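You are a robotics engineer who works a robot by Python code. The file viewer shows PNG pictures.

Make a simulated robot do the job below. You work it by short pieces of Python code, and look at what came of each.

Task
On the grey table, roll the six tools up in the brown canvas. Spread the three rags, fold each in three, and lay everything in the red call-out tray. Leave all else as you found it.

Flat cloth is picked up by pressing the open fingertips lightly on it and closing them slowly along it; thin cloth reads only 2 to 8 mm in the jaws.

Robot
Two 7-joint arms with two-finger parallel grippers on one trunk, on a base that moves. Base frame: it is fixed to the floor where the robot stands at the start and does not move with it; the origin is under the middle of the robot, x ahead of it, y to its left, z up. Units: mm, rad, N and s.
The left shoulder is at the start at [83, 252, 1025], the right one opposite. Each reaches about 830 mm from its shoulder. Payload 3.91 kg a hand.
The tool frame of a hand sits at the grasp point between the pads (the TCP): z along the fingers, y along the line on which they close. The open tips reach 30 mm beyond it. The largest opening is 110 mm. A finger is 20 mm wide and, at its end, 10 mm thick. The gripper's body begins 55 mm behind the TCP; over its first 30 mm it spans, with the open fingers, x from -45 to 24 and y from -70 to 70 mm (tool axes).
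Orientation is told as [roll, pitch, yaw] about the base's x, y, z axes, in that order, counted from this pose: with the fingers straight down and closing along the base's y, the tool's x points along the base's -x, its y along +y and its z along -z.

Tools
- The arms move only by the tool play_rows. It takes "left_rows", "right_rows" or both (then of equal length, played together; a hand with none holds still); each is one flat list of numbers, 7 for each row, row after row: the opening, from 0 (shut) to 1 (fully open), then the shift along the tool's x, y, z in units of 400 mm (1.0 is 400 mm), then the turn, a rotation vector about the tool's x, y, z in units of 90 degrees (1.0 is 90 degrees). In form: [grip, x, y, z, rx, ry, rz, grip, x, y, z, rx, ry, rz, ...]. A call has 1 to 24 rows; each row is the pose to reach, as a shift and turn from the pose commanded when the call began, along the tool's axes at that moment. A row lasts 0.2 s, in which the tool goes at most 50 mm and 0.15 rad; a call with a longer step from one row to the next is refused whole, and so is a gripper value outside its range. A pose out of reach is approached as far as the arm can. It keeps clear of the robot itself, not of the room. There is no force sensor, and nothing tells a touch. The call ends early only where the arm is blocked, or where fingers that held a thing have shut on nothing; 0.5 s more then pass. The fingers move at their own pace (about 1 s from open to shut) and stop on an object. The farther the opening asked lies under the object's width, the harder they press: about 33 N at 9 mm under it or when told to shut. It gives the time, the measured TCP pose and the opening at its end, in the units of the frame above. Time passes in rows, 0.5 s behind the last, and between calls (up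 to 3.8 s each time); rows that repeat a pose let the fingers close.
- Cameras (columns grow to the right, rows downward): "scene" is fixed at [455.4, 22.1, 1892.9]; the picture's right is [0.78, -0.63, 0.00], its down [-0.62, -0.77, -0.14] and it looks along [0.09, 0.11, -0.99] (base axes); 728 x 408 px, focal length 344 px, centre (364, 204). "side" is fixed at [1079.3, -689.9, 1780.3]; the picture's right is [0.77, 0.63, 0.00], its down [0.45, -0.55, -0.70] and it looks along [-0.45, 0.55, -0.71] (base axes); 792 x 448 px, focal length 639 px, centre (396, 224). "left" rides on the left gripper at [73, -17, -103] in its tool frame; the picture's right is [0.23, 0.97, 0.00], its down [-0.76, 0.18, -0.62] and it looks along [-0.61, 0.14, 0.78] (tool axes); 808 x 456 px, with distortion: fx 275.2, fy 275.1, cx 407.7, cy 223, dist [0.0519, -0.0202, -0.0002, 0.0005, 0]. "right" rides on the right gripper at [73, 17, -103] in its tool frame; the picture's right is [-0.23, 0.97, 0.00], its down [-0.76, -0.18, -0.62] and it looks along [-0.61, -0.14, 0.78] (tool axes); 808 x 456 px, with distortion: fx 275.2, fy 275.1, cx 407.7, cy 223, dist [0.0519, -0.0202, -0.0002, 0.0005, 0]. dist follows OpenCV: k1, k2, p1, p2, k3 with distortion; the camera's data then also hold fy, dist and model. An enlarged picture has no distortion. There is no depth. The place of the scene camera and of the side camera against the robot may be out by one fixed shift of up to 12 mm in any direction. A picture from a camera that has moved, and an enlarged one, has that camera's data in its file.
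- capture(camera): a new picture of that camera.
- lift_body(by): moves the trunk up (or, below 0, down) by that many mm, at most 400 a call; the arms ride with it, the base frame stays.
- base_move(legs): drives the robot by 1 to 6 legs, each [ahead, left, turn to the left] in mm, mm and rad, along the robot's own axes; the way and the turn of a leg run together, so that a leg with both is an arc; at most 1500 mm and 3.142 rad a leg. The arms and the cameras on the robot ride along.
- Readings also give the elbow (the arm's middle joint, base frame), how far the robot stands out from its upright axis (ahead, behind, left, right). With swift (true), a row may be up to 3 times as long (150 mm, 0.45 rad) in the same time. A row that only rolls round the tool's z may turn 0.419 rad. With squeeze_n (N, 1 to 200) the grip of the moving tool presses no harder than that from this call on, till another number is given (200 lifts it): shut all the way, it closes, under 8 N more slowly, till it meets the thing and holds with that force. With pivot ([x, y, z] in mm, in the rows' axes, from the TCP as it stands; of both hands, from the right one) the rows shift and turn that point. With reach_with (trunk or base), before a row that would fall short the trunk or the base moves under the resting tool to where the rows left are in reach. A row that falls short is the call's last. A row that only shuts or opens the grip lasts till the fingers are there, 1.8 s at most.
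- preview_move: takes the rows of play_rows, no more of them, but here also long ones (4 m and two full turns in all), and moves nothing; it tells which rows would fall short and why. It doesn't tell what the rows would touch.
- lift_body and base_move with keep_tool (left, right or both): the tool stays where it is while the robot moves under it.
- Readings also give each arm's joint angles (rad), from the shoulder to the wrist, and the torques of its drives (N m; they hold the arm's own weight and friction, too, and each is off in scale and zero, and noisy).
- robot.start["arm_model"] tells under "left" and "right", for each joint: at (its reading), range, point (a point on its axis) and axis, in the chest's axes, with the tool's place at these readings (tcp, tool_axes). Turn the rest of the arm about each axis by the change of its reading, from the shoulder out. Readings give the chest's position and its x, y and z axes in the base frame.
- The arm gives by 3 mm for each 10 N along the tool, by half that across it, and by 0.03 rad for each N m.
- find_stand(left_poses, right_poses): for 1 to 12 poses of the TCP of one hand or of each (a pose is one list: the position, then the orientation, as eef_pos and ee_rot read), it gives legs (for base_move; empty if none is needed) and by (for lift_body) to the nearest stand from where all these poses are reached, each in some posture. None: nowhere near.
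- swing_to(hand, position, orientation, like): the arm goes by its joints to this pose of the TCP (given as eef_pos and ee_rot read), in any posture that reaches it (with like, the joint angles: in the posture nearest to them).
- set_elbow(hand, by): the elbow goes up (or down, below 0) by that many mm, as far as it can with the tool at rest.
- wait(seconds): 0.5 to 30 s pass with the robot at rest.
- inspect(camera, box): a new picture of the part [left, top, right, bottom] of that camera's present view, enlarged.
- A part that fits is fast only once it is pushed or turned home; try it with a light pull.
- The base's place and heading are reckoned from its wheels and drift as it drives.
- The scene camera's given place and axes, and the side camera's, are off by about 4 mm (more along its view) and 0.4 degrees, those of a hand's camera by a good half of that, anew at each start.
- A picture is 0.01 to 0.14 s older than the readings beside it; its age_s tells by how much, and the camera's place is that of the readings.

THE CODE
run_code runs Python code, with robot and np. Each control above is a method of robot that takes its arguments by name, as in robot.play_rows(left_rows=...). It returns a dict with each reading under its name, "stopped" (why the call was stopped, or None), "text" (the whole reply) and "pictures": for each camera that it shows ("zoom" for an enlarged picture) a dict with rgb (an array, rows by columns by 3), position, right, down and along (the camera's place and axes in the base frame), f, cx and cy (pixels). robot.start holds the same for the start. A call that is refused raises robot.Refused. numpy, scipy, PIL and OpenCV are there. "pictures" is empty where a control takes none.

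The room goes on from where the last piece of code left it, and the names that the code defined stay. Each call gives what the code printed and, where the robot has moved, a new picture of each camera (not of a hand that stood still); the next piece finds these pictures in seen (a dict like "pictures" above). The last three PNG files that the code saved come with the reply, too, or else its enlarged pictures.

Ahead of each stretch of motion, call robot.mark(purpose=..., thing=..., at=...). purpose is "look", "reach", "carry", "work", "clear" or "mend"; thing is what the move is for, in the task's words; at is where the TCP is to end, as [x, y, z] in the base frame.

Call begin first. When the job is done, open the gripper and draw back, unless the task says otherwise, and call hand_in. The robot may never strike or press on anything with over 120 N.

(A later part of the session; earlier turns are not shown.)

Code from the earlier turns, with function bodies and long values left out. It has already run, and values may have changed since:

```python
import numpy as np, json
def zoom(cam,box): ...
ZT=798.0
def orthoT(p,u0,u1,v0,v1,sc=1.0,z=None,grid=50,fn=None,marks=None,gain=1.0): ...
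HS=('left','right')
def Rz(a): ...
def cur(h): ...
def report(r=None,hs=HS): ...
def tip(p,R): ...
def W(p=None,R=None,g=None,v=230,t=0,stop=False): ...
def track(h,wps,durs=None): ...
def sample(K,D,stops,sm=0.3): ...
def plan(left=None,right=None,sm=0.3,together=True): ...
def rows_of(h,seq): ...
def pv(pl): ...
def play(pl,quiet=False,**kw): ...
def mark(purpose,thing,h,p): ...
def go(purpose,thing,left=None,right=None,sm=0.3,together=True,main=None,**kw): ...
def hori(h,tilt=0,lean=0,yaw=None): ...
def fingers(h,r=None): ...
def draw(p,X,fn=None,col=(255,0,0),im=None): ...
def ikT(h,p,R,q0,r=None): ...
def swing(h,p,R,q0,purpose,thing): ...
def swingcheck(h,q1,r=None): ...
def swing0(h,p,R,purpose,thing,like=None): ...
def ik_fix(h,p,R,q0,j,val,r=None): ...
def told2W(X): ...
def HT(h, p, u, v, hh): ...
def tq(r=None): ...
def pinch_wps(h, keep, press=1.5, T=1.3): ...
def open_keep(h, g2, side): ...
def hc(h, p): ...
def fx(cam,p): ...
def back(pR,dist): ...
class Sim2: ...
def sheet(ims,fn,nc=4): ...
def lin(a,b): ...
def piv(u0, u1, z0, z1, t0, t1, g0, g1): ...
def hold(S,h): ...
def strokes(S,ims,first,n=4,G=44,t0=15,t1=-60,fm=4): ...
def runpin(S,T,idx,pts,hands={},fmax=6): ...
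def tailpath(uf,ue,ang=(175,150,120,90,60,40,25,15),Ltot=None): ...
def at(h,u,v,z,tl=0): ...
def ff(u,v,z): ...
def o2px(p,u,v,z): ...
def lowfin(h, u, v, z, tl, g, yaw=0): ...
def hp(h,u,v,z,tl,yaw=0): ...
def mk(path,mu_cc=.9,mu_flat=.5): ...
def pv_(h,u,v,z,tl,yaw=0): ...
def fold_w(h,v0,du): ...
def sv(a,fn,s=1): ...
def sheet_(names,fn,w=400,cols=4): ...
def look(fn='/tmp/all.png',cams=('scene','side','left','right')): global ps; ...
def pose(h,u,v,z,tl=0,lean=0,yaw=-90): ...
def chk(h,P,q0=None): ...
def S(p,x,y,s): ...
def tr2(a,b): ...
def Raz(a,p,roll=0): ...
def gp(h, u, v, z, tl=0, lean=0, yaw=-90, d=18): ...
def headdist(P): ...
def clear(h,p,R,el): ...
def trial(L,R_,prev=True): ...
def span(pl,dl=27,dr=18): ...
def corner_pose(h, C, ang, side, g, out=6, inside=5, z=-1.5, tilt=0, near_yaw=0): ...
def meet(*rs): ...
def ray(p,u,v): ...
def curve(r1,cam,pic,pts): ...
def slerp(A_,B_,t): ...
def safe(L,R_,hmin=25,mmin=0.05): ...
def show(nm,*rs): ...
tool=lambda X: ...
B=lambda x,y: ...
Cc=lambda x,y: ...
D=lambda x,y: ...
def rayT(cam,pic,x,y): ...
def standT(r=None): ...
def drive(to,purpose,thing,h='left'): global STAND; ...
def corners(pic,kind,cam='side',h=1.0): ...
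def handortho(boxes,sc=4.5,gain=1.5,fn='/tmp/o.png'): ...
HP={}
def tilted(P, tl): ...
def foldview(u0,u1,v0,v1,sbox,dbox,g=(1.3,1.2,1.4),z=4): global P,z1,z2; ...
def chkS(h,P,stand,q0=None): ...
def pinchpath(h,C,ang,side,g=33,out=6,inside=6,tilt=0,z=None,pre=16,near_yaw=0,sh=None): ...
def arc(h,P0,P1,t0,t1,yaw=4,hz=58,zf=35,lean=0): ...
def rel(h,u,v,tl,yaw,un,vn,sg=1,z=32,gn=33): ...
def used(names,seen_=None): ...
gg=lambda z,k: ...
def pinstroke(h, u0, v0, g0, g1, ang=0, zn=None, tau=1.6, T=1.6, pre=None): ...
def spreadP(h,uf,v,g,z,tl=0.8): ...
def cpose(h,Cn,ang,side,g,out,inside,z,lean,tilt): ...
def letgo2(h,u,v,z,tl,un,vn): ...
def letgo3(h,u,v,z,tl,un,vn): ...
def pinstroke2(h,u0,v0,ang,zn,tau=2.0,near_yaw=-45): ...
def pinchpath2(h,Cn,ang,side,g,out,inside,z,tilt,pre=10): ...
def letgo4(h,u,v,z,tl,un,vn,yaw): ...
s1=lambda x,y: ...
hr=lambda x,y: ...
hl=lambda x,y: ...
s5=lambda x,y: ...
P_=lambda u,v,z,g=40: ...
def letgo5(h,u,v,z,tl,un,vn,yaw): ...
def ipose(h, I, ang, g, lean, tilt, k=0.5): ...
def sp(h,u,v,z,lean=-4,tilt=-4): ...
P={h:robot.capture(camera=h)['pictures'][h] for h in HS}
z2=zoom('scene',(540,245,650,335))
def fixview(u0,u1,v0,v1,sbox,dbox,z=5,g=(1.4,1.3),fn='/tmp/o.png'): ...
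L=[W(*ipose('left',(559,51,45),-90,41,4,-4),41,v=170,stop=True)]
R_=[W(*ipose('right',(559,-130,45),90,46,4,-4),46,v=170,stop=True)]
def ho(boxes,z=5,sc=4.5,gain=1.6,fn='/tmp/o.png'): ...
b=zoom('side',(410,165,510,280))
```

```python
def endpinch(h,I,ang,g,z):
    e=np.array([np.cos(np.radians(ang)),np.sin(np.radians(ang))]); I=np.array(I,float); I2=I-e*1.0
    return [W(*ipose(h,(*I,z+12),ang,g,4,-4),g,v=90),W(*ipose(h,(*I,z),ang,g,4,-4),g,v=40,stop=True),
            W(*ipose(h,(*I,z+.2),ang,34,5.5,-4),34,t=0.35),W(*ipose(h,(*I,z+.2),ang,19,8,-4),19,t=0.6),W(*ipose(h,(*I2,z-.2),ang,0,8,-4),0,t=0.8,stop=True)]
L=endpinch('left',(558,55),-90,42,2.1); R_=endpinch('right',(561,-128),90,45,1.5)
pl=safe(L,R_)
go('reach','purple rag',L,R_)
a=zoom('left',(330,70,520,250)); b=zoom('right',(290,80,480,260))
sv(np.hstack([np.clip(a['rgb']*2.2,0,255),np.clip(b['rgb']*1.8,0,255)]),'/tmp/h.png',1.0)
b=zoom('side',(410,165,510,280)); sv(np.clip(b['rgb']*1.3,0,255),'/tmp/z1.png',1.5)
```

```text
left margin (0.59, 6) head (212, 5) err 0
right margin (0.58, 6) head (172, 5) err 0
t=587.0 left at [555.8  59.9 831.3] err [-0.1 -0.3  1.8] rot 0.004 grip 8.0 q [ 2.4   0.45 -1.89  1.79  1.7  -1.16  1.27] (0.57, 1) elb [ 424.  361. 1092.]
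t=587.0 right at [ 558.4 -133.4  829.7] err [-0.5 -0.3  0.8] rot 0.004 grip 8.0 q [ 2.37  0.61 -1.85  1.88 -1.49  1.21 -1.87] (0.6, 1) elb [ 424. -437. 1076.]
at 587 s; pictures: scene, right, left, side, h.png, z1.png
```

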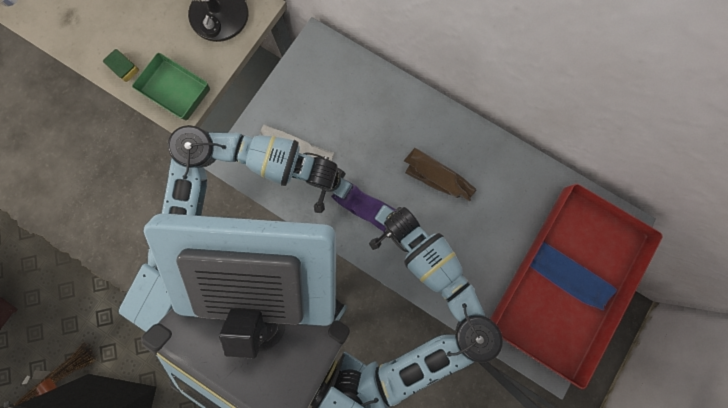

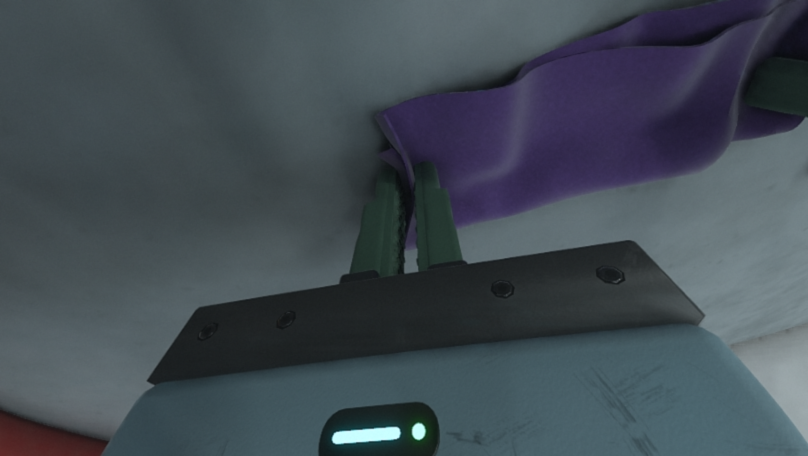

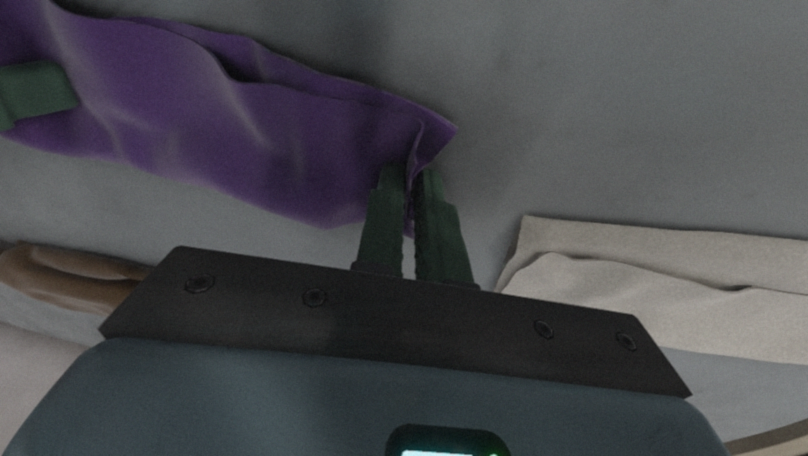

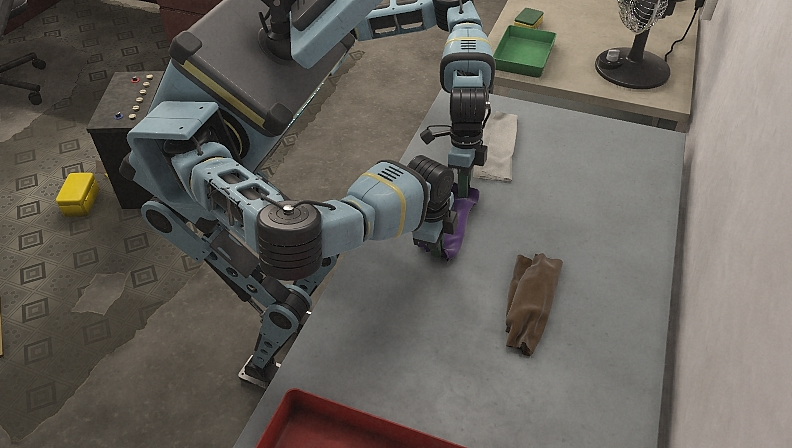

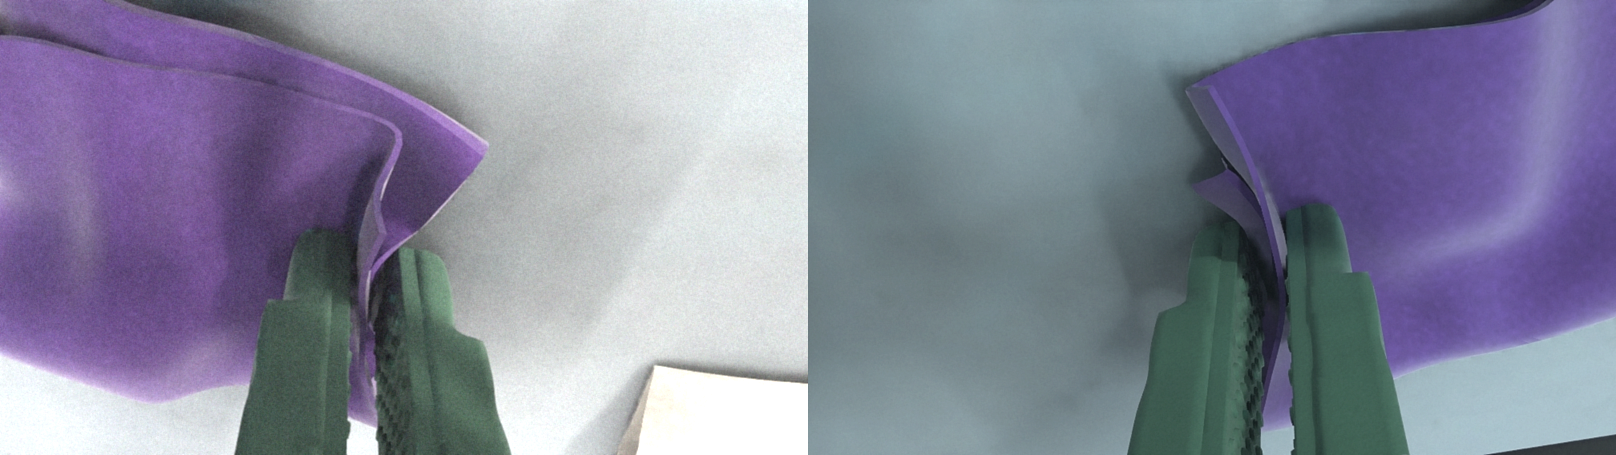

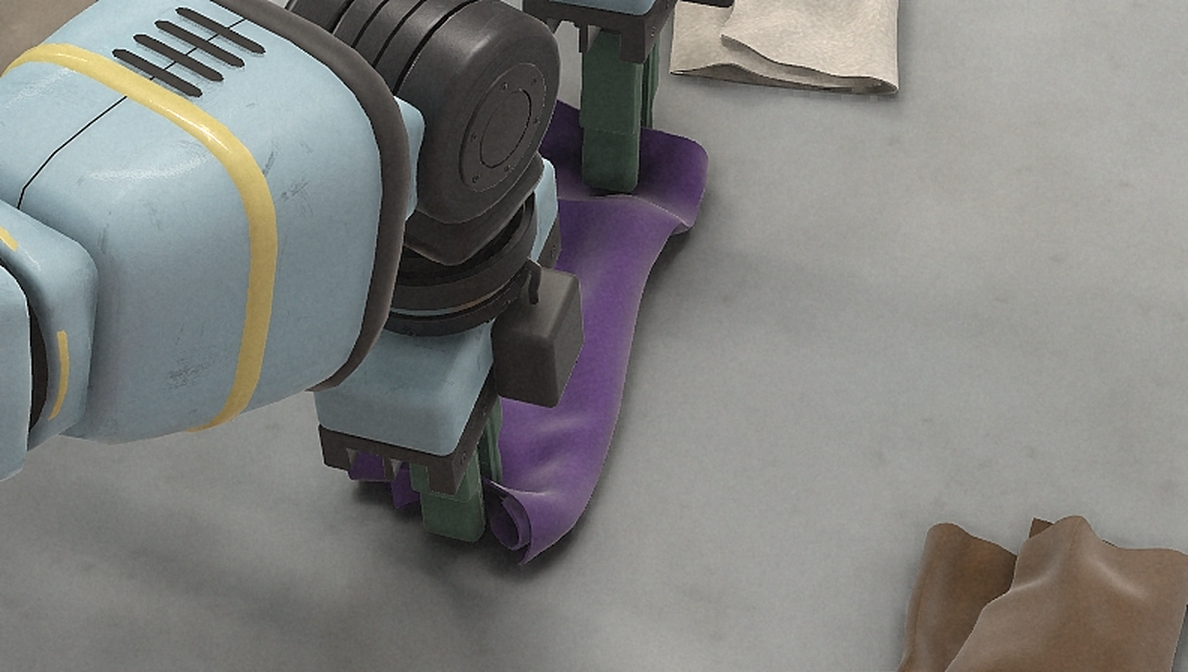

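```python
L=[W(*ipose('left',(559,58,14),-90,0,6,-4),v=50),W(*pose('left',566,60,50,-4,0,0),v=100),W(*pose('left',582,60,112,-4,0,0),v=130,stop=True)]
R_=[W(*ipose('right',(561,-131,14),90,0,6,-4),v=50),W(*pose('right',567,-133,50,-4,0,0),v=100),W(*pose('right',582,-133,112,-4,0,0),v=130,stop=True)]
pl=safe(L,R_); print(span(pl,27,27))
go('carry','purple rag',L,R_)
P={h:robot.capture(camera=h)['pictures'][h] for h in HS}
b=zoom('side',(400,130,520,270)); sv(np.clip(b['rgb']*1.3,0,255),'/tmp/z1.png',1.5)
```

```text
left margin (0.43, 6) head (165, 5) err 0
right margin (0.42, 6) head (137, 5) err 0
[187. 189. 191. 192. 193. 193. 193. 193.]
t=589.1 left at [579.7  59.6 940.3] err [-0.2 -0.4  0.4] rot 0.004 grip 3.0 q [ 2.58  0.35 -1.83  1.6   1.9  -1.44  1.16] (0.38, 1) elb [ 417.  328. 1152.]
t=589.1 right at [ 580.1 -133.5  940. ] err [ 0.2 -0.5  0.1] rot 0.004 grip 7.4 q [ 2.56  0.5  -1.78  1.7  -1.3   1.49 -1.96] (0.41, 1) elb [ 423. -406. 1136.]
at 589 s; pictures: scene, right, left, side, z1.png
```

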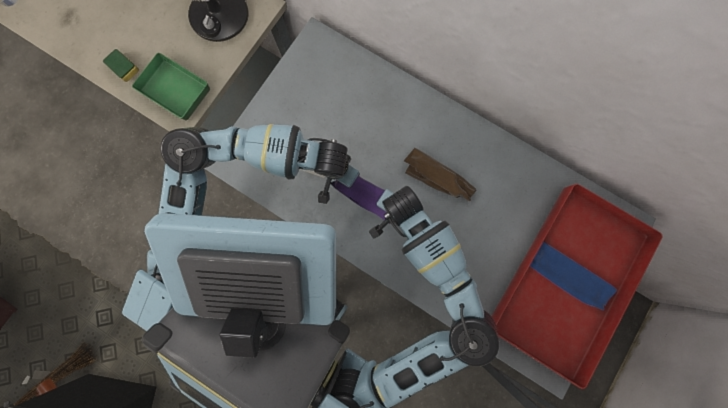

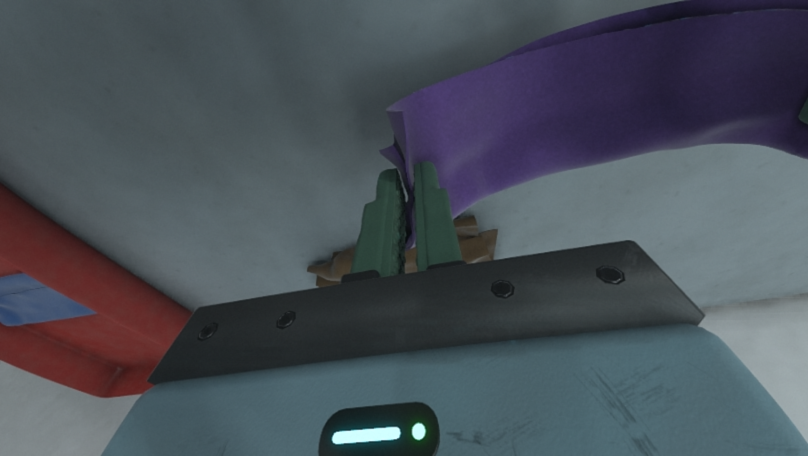

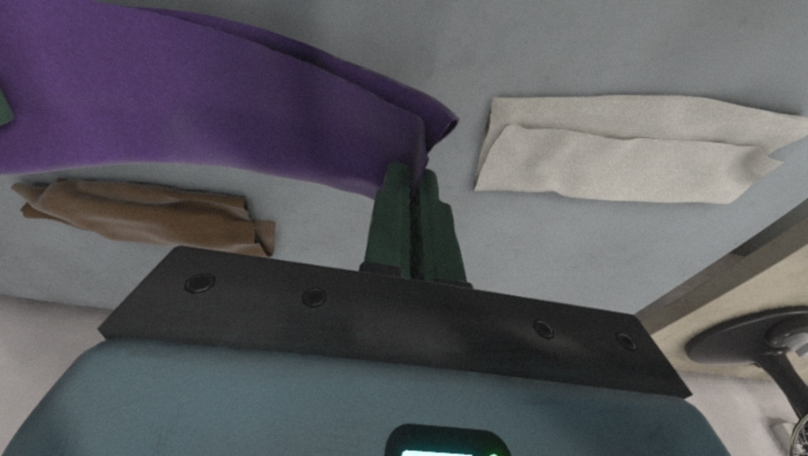

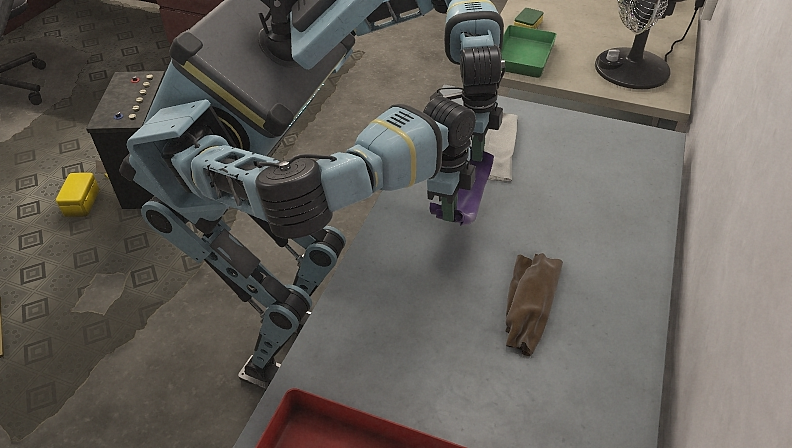

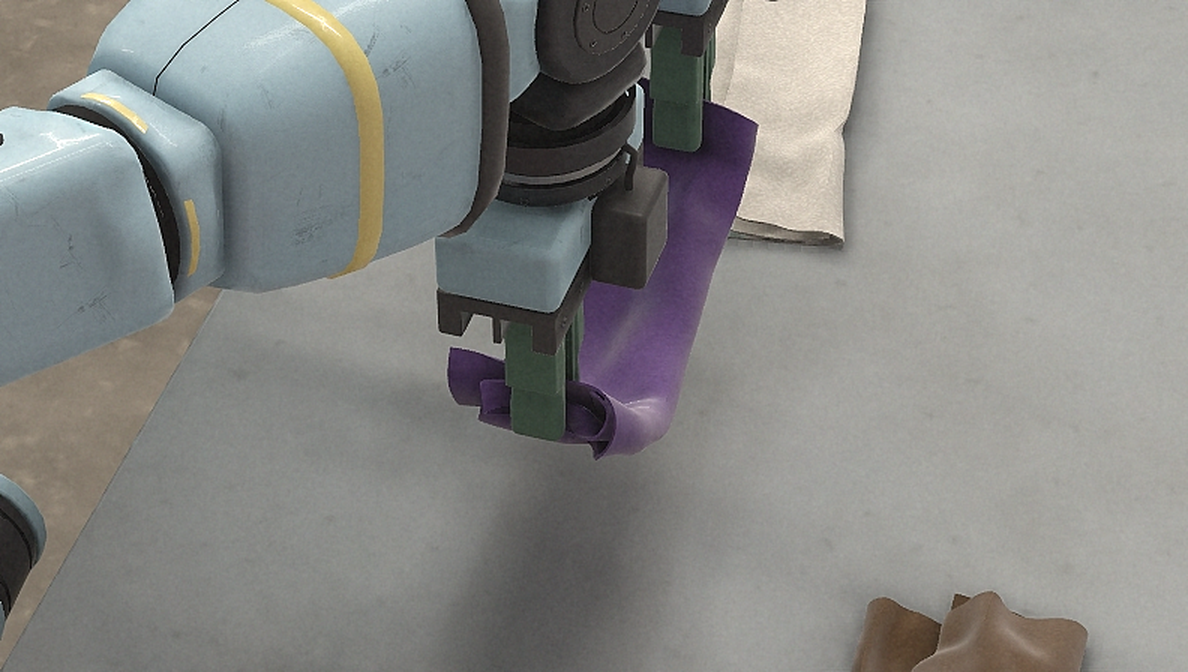

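```python
a=zoom('left',(330,70,520,250)); b=zoom('right',(290,80,480,260))
sv(np.hstack([np.clip(a['rgb']*2.4,0,255),np.clip(b['rgb']*1.8,0,255)]),'/tmp/h.png',1.1)
P={h:robot.capture(camera=h)['pictures'][h] for h in HS}
for zz,fn in ((100,'/tmp/o1.png'),(80,'/tmp/o2.png')):
    sv(np.vstack([orthoT(fx(h,P[h]),500,660,-190,110,3.2,z=ZT+zz,grid=20,gain=1.8) for h in HS]),fn)
```

```text
at 589 s; pictures: h.png, o1.png, o2.png
```

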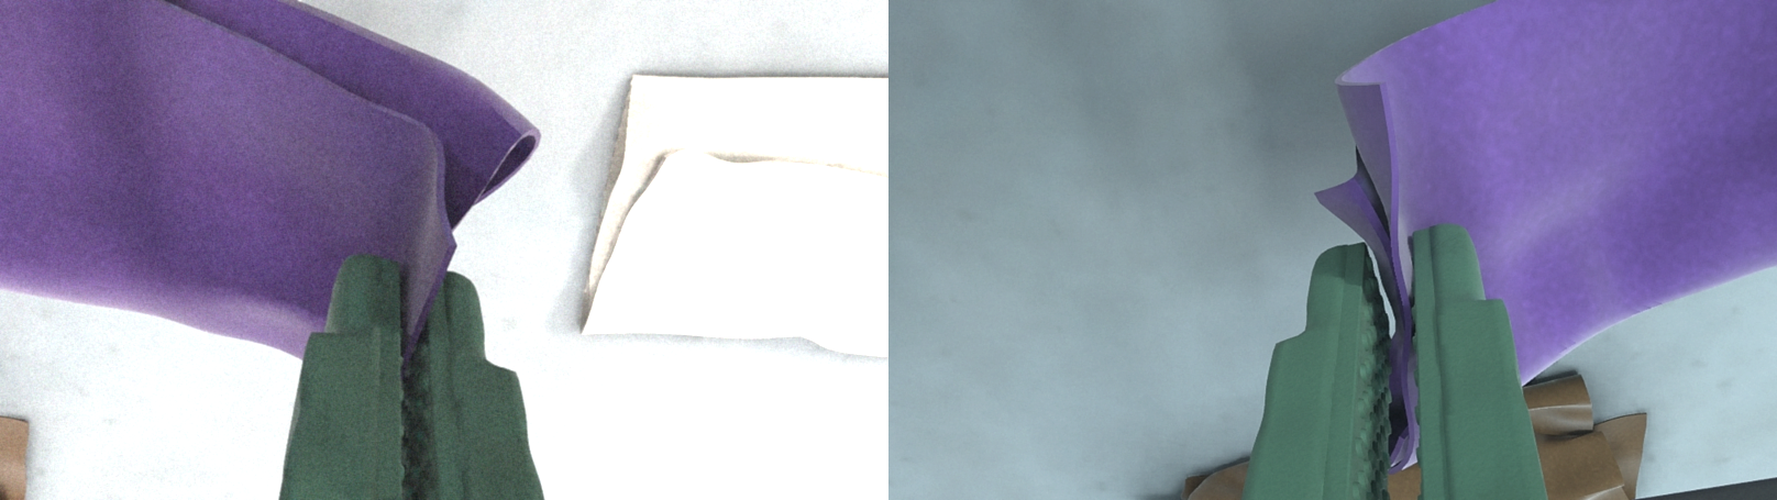

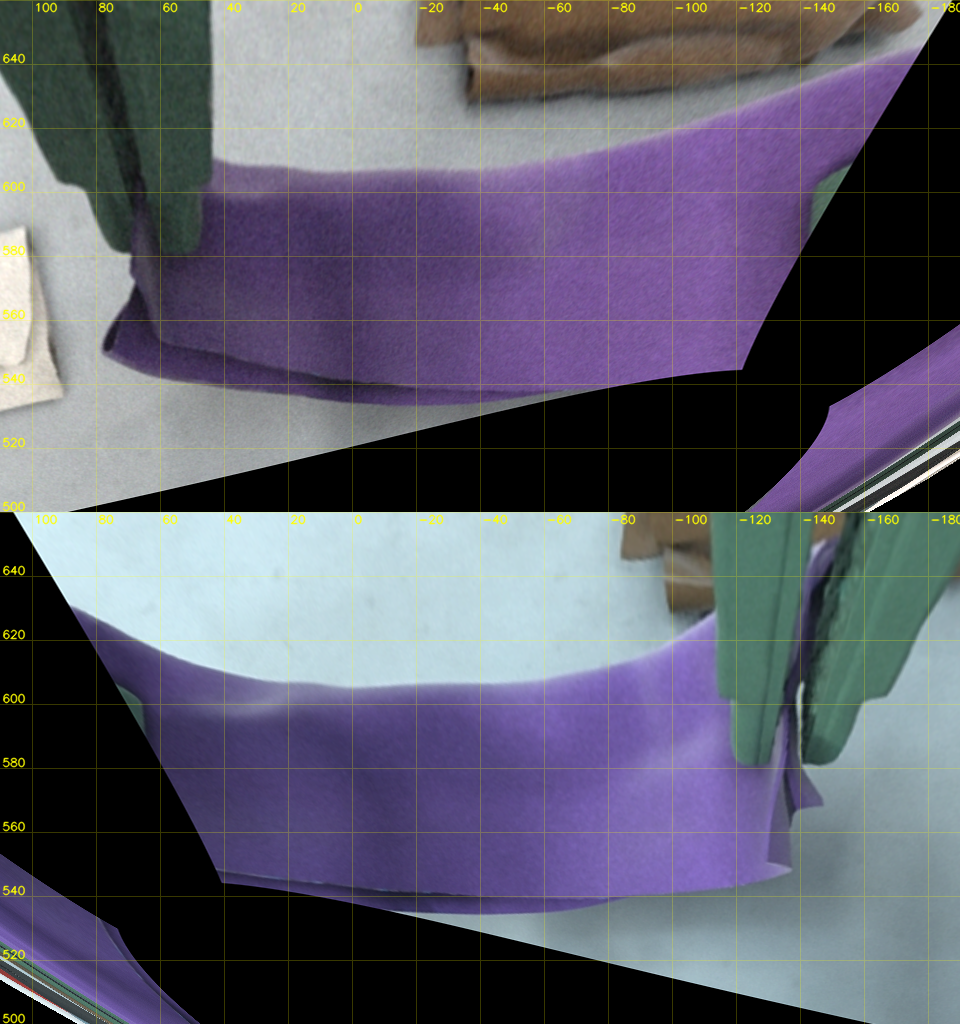

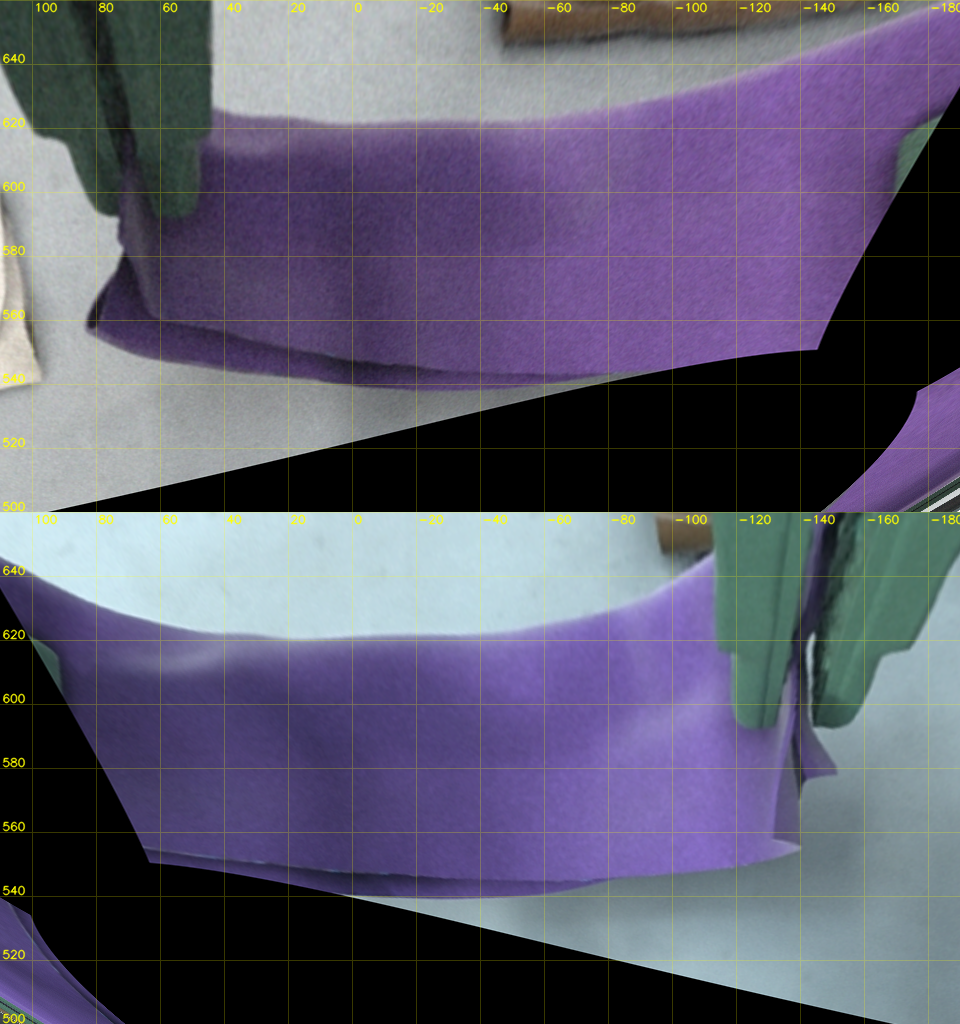

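```python
L=[W(*pose('left',584,63.5,128,-4,0,0),v=60,stop=True)]
R_=[W(*pose('right',584,-136.5,128,-4,0,0),v=60,stop=True)]
pl=safe(L,R_)
go('carry','purple rag',L,R_)
drive((66,-670),'carry','purple rag')
P={h:robot.capture(camera=h)['pictures'][h] for h in HS}
sv(np.hstack([orthoT(fx(h,P[h]),480,980,-900,-500,1.9,z=ZT+60,grid=20,gain=1.7) for h in HS])[200:860],'/tmp/o.png')
print([ (cur(h)[0]+30*cur(h)[1][:,2]).round(1) for h in HS])
```

```text
left margin (0.41, 6) head (156, 5) err 0
right margin (0.4, 6) head (132, 5) err 0
t=590.2 left at [582.1  63.3 956.2] err [ 0.2 -0.2  0.3] rot 0.004 grip 3.0 q [ 2.6   0.36 -1.81  1.58  1.91 -1.47  1.14] (0.37, 1) elb [ 413.  330. 1157.]
t=590.2 right at [ 582.3 -136.2  956. ] err [0.4 0.3 0.1] rot 0.004 grip 7.4 q [ 2.58  0.51 -1.76  1.68 -1.28  1.52 -1.98] (0.39, 1) elb [ 421. -406. 1141.]
stand [  68.2 -670.3] heading 0.037 None
t=596.3 left at [ 606.  -578.3  955.8] err [0. 0. 0.] rot 0.000 grip 3.0 q [ 2.6   0.36 -1.81  1.58  1.91 -1.47  1.14] (0.37, 1) elb [ 434. -315. 1157.]
t=596.3 right at [ 609.1 -778.6  956.1] err [0. 0. 0.] rot 0.000 grip 7.4 q [ 2.58  0.51 -1.76  1.69 -1.28  1.52 -1.98] (0.39, 1) elb [  453. -1052.  1141.]
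[array([ 608. , -578.3,  925.9]), array([ 611.2, -778.6,  926.2])]
at 596 s; pictures: scene, right, left, side, o.png
```

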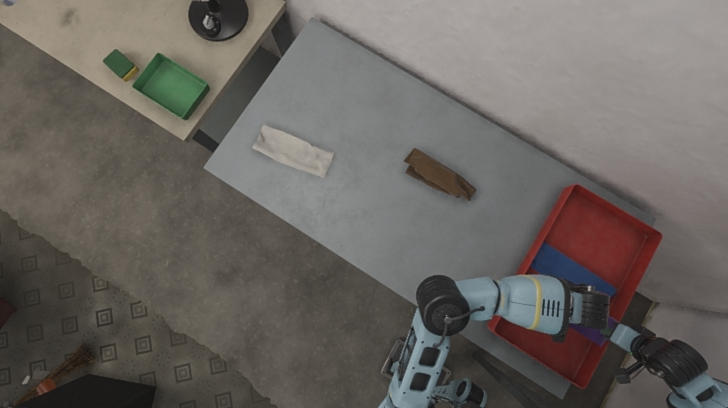

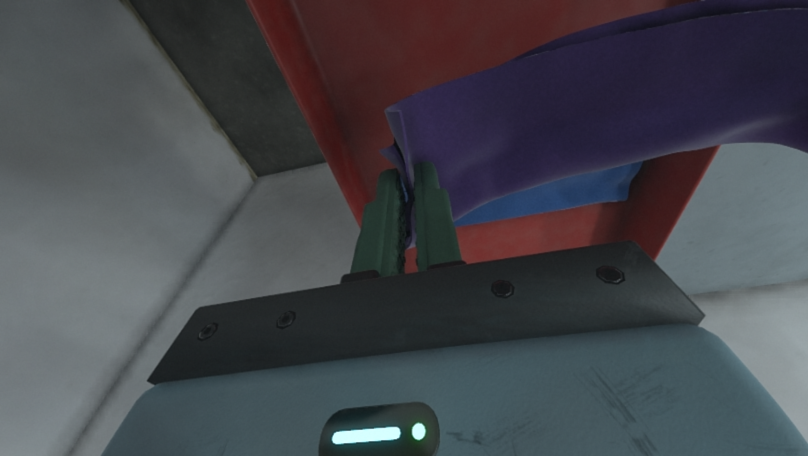

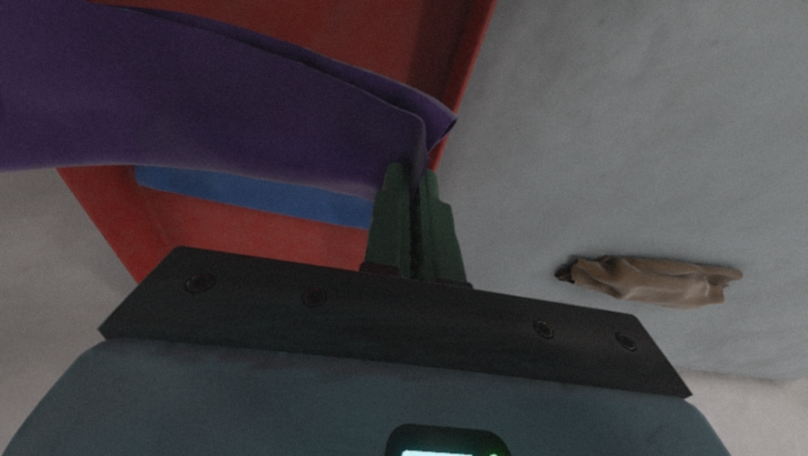

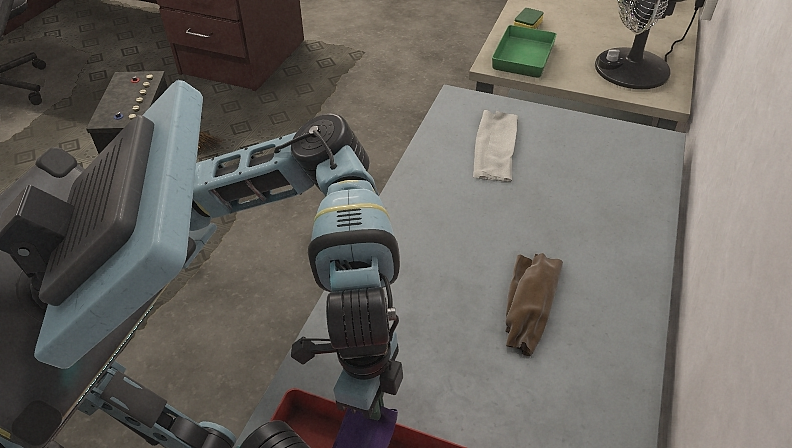

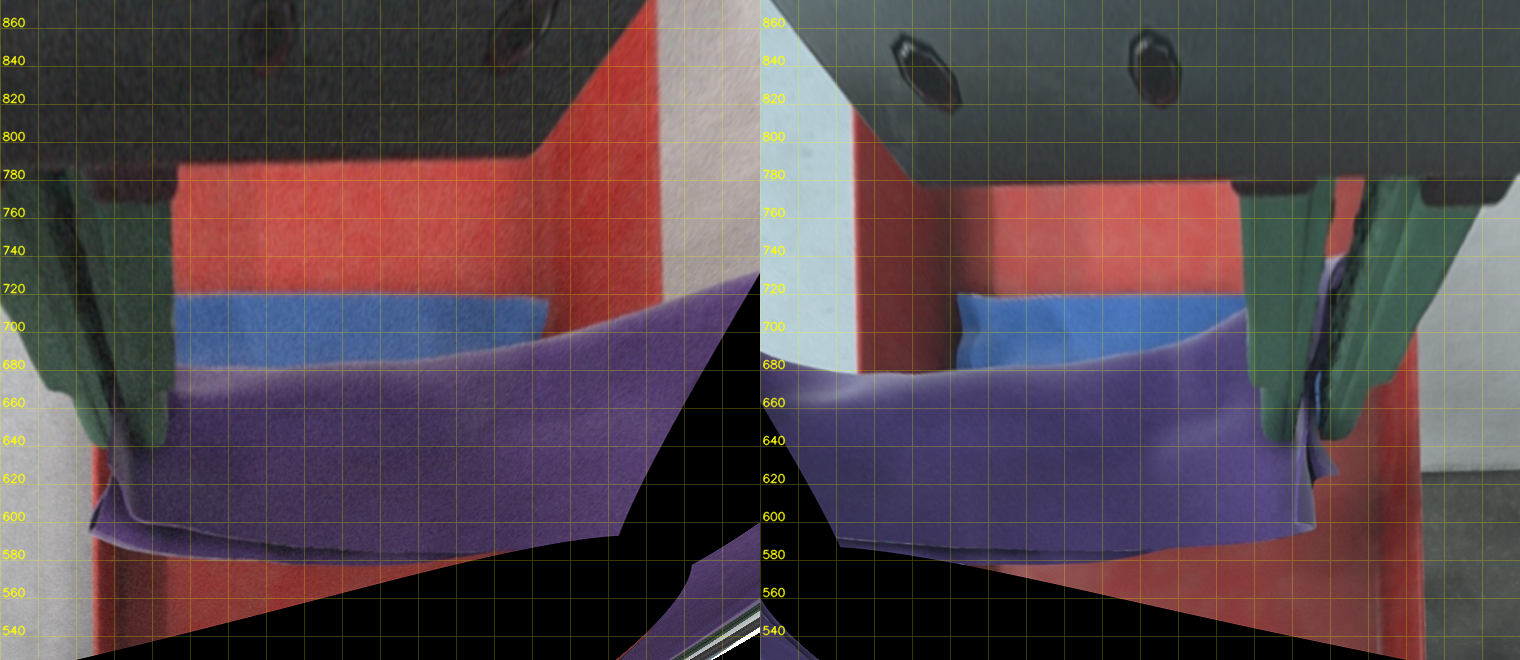

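```python
L=[W(*pose('left',613,-594,100,-4,0,0),v=110),W(*pose('left',614,-594,36,-4,0,0),v=110,stop=True)]
R_=[W(*pose('right',614,-798,100,-4,0,0),v=110),W(*pose('right',614,-802,36,-4,0,0),v=110,stop=True)]
pl=safe(L,R_); print(span(pl,27,27))
go('carry','purple rag',L,R_)
P={h:robot.capture(camera=h)['pictures'][h] for h in HS}
sv(np.vstack([orthoT(fx(h,P[h]),540,700,-860,-535,3.2,z=ZT+15,grid=20,gain=2.2) for h in HS]),'/tmp/o.png')
```

```text
left margin (0.45, 6) head (157, 5) err 0
right margin (0.42, 6) head (137, 5) err 0
[201. 203. 205. 206. 208. 208.]
t=597.8 left at [ 611.7 -595.1  863.8] err [-0.2 -1.1 -0.1] rot 0.005 grip 3.0 q [ 2.46  0.31 -1.89  1.6   1.78 -1.32  1.18] (0.5, 1) elb [ 453. -329. 1114.]
t=597.8 right at [ 612.1 -802.8  863.3] err [ 0.2 -0.8 -0.6] rot 0.002 grip 7.4 q [ 2.45  0.58 -1.86  1.77 -1.43  1.37 -1.95] (0.52, 1) elb [  456. -1073.  1099.]
at 598 s; pictures: scene, right, left, side, o.png
```

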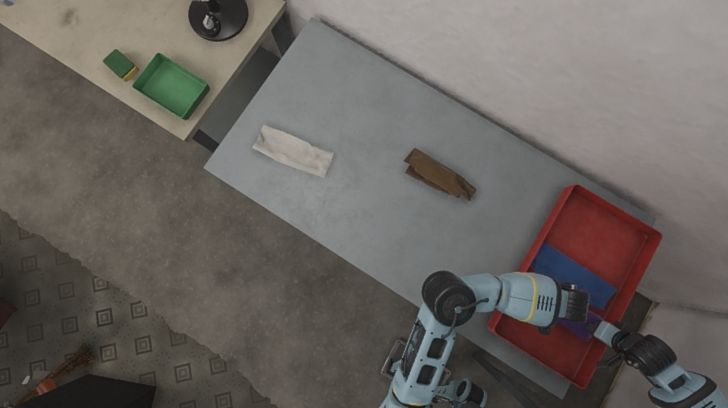

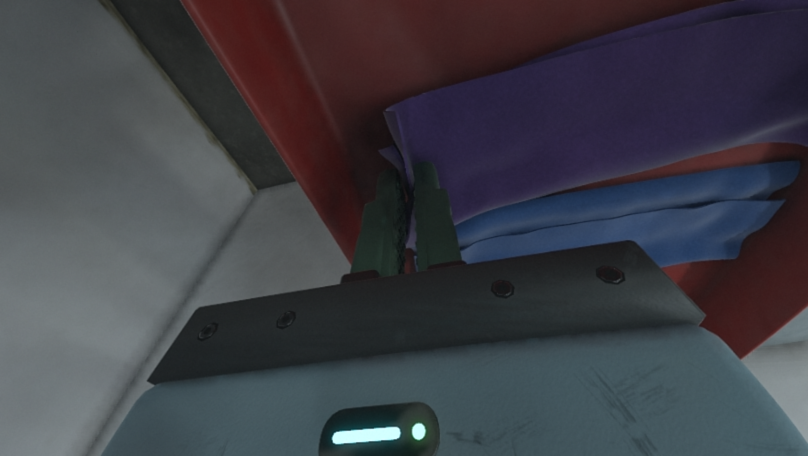

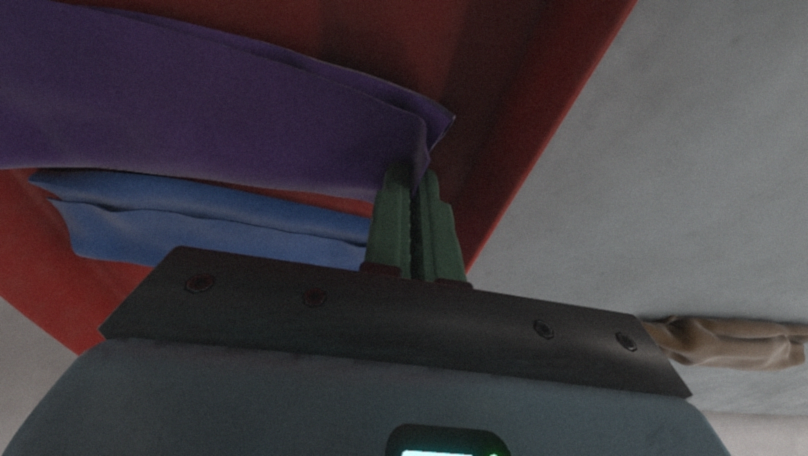

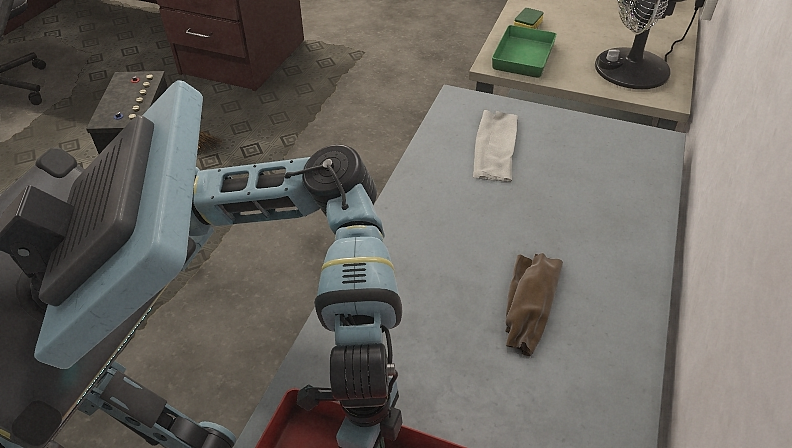

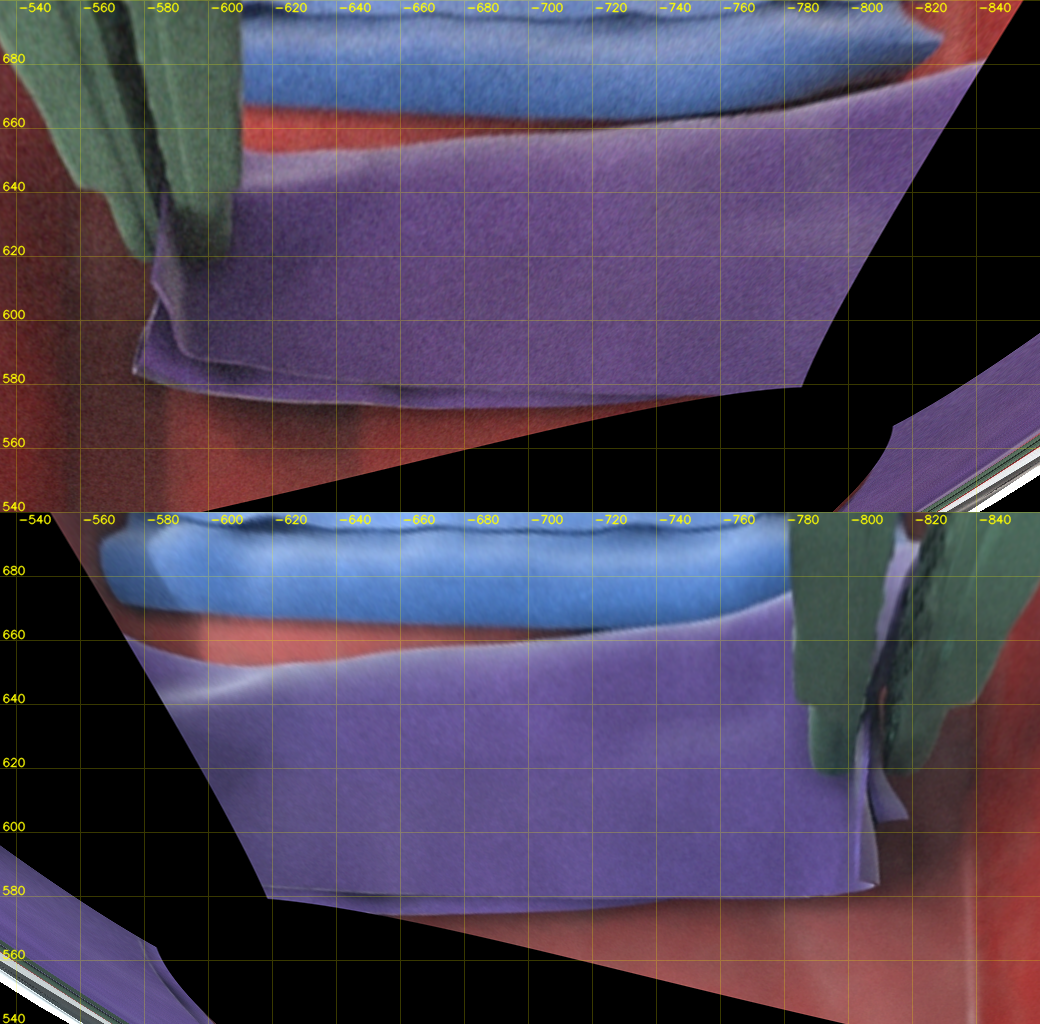

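```python
L=[W(*pose('left',613,-593,6.8,-4,0,0),v=55,stop=True)]
R_=[W(*pose('right',613,-803,6.6,-4,0,0),v=55,stop=True)]
safe(L,R_); go('carry','purple rag',L,R_)
L=[W(*ipose('left',(613,-594.5,6.5),-90,17,-3,-4),17,t=0.6,stop=True),W(*ipose('left',(613,-592.5,20),-90,17,-3,-4),17,v=45),W(*ipose('left',(613,-594,42),-90,17,-3,-4),17,v=80,stop=True)]
R_=[W(*ipose('right',(613,-799.5,6.3),90,18,-3,-4),18,t=0.6,stop=True),W(*ipose('right',(613,-801.5,20),90,18,-3,-4),18,v=45),W(*ipose('right',(613,-800,42),90,18,-3,-4),18,v=80,stop=True)]
safe(L,R_); go('clear','purple rag',L,R_)
P={h:robot.capture(camera=h)['pictures'][h] for h in HS}
sv(np.vstack([orthoT(fx(h,P[h]),540,700,-860,-535,3.2,z=ZT+10,grid=20,gain=2.2) for h in HS]),'/tmp/o.png')
a=zoom('left',(300,50,560,250)); b=zoom('right',(260,50,520,250))
sv(np.hstack([np.clip(a['rgb']*2.6,0,255),np.clip(b['rgb']*2.2,0,255)]),'/tmp/h.png',1.0)
```

```text
left margin (0.55, 6) head (210, 7) err 0
right margin (0.54, 6) head (187, 5) err 0
t=599.2 left at [ 611.8 -594.3  840.1] err [ 0.9 -1.3  5.4] rot 0.011 grip 3.0 q [ 2.42  0.31 -1.91  1.6   1.73 -1.28  1.2 ] (0.55, 1) elb [ 456. -330. 1100.]
t=599.2 right at [ 610.8 -803.6  834.7] err [-0.2 -0.6  0.2] rot 0.002 grip 7.6 q [ 2.4   0.58 -1.87  1.78 -1.48  1.33 -1.93] (0.57, 1) elb [  460. -1074.  1083.]
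left margin (0.49, 6) head (211, 5) err 0
right margin (0.47, 6) head (181, 5) err 0
t=601.7 left at [ 611.5 -588.   870.7] err [ 0.6 -0.9  0.4] rot 0.003 grip 16.9 q [ 2.49  0.3  -1.91  1.59  1.79 -1.36  1.18] (0.48, 1) elb [ 452. -333. 1122.]
t=601.7 right at [ 610.9 -807.9  870.4] err [-0.  -0.4  0. ] rot 0.005 grip 18.1 q [ 2.46  0.56 -1.85  1.77 -1.43  1.43 -1.95] (0.5, 1) elb [  458. -1069.  1103.]
at 602 s; pictures: scene, right, left, side, o.png, h.png
```

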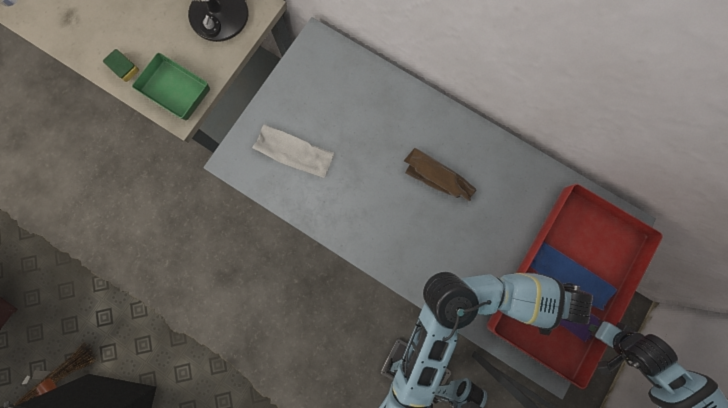

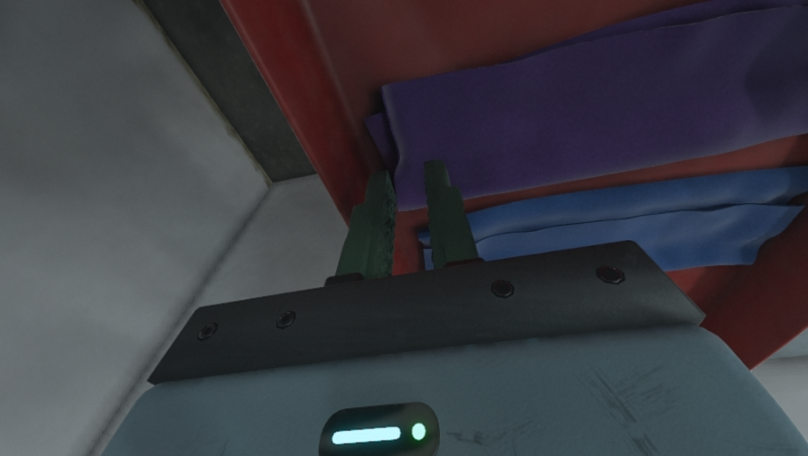

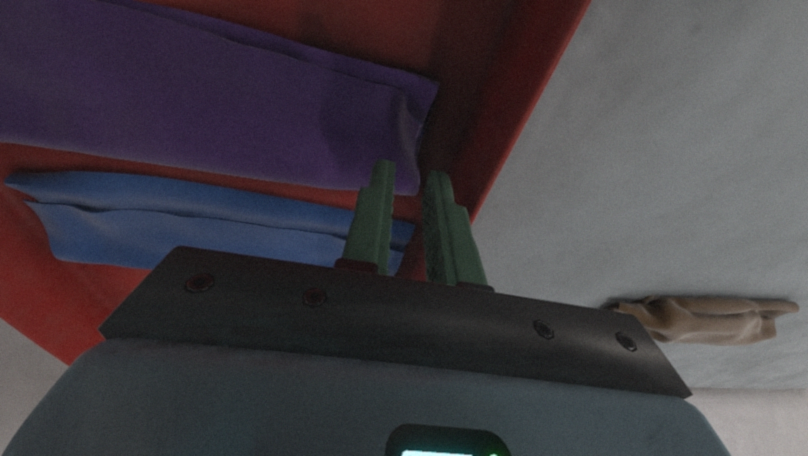

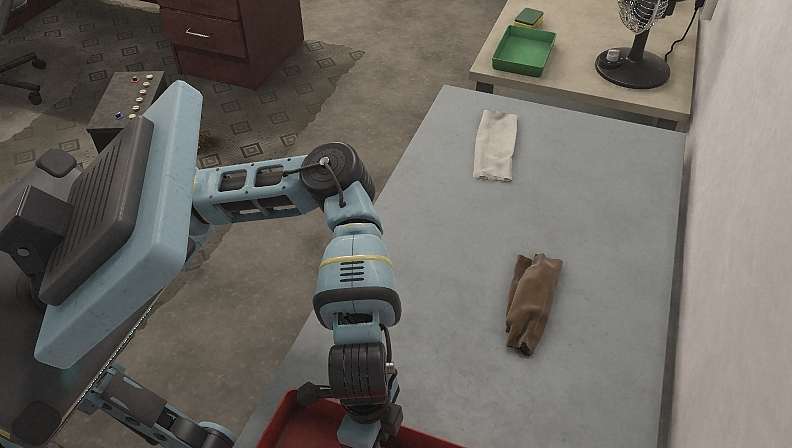

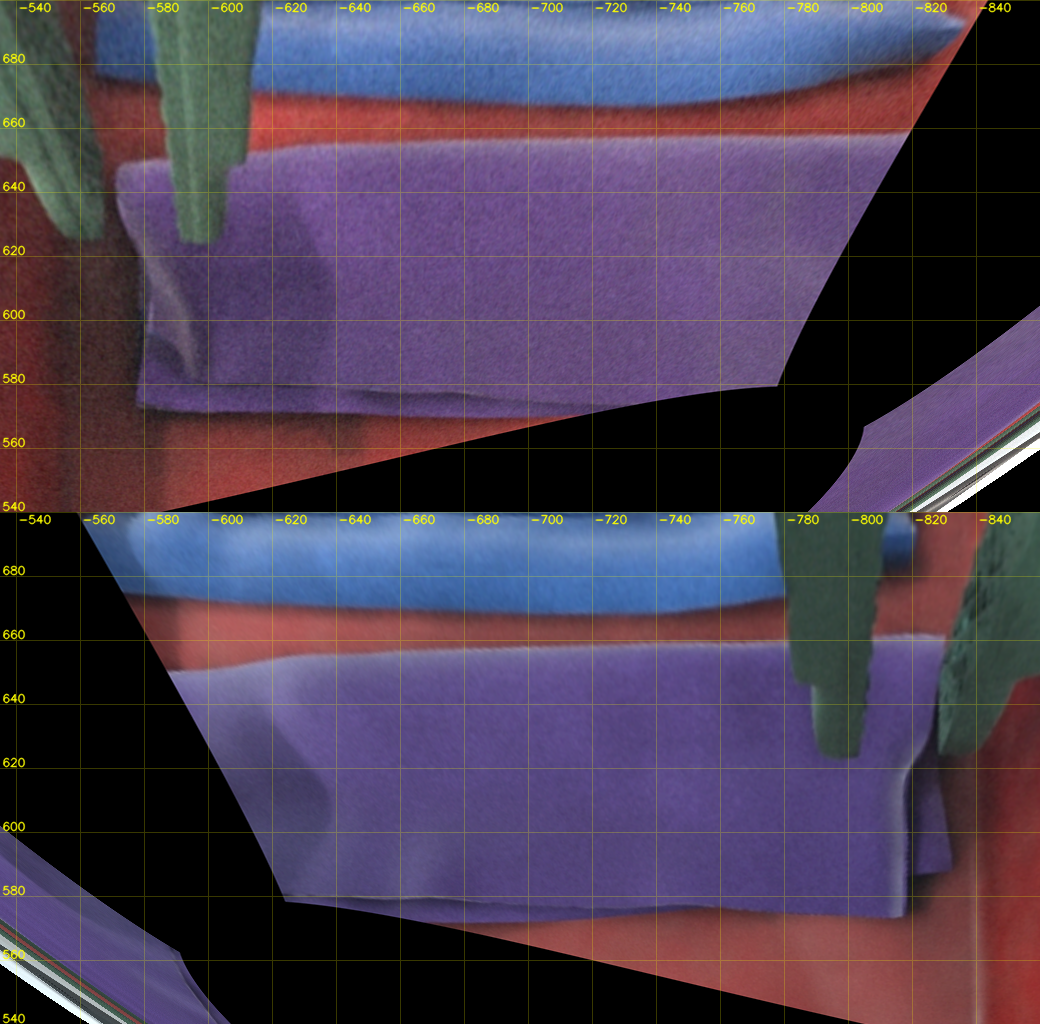

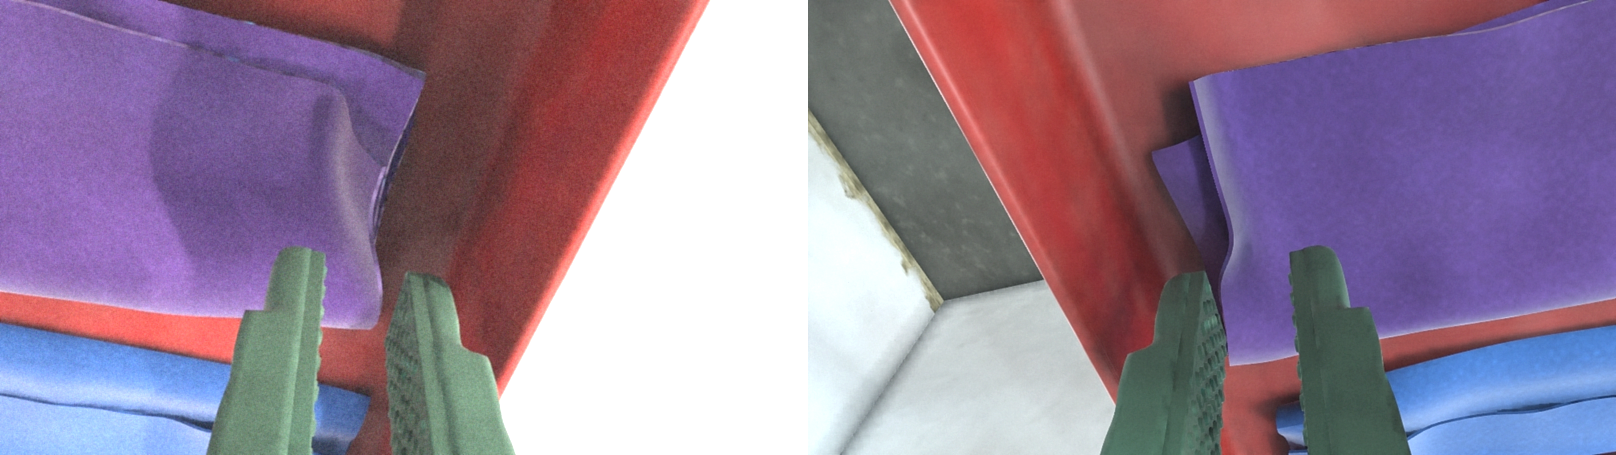

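```python
a=zoom('left',(360,70,470,205)); sv(np.clip(a['rgb']*3.0,0,255),'/tmp/h.png',1.6)
b=zoom('right',(660,0,808,150)); sv(np.clip(b['rgb']*2.4,0,255),'/tmp/h2.png',1.4)
c=zoom('scene',(525,280,625,365)); sv(np.clip(c['rgb']*1.8,0,255),'/tmp/z2.png',1.3)
```

```text
at 602 s; pictures: h.png, h2.png, z2.png
```

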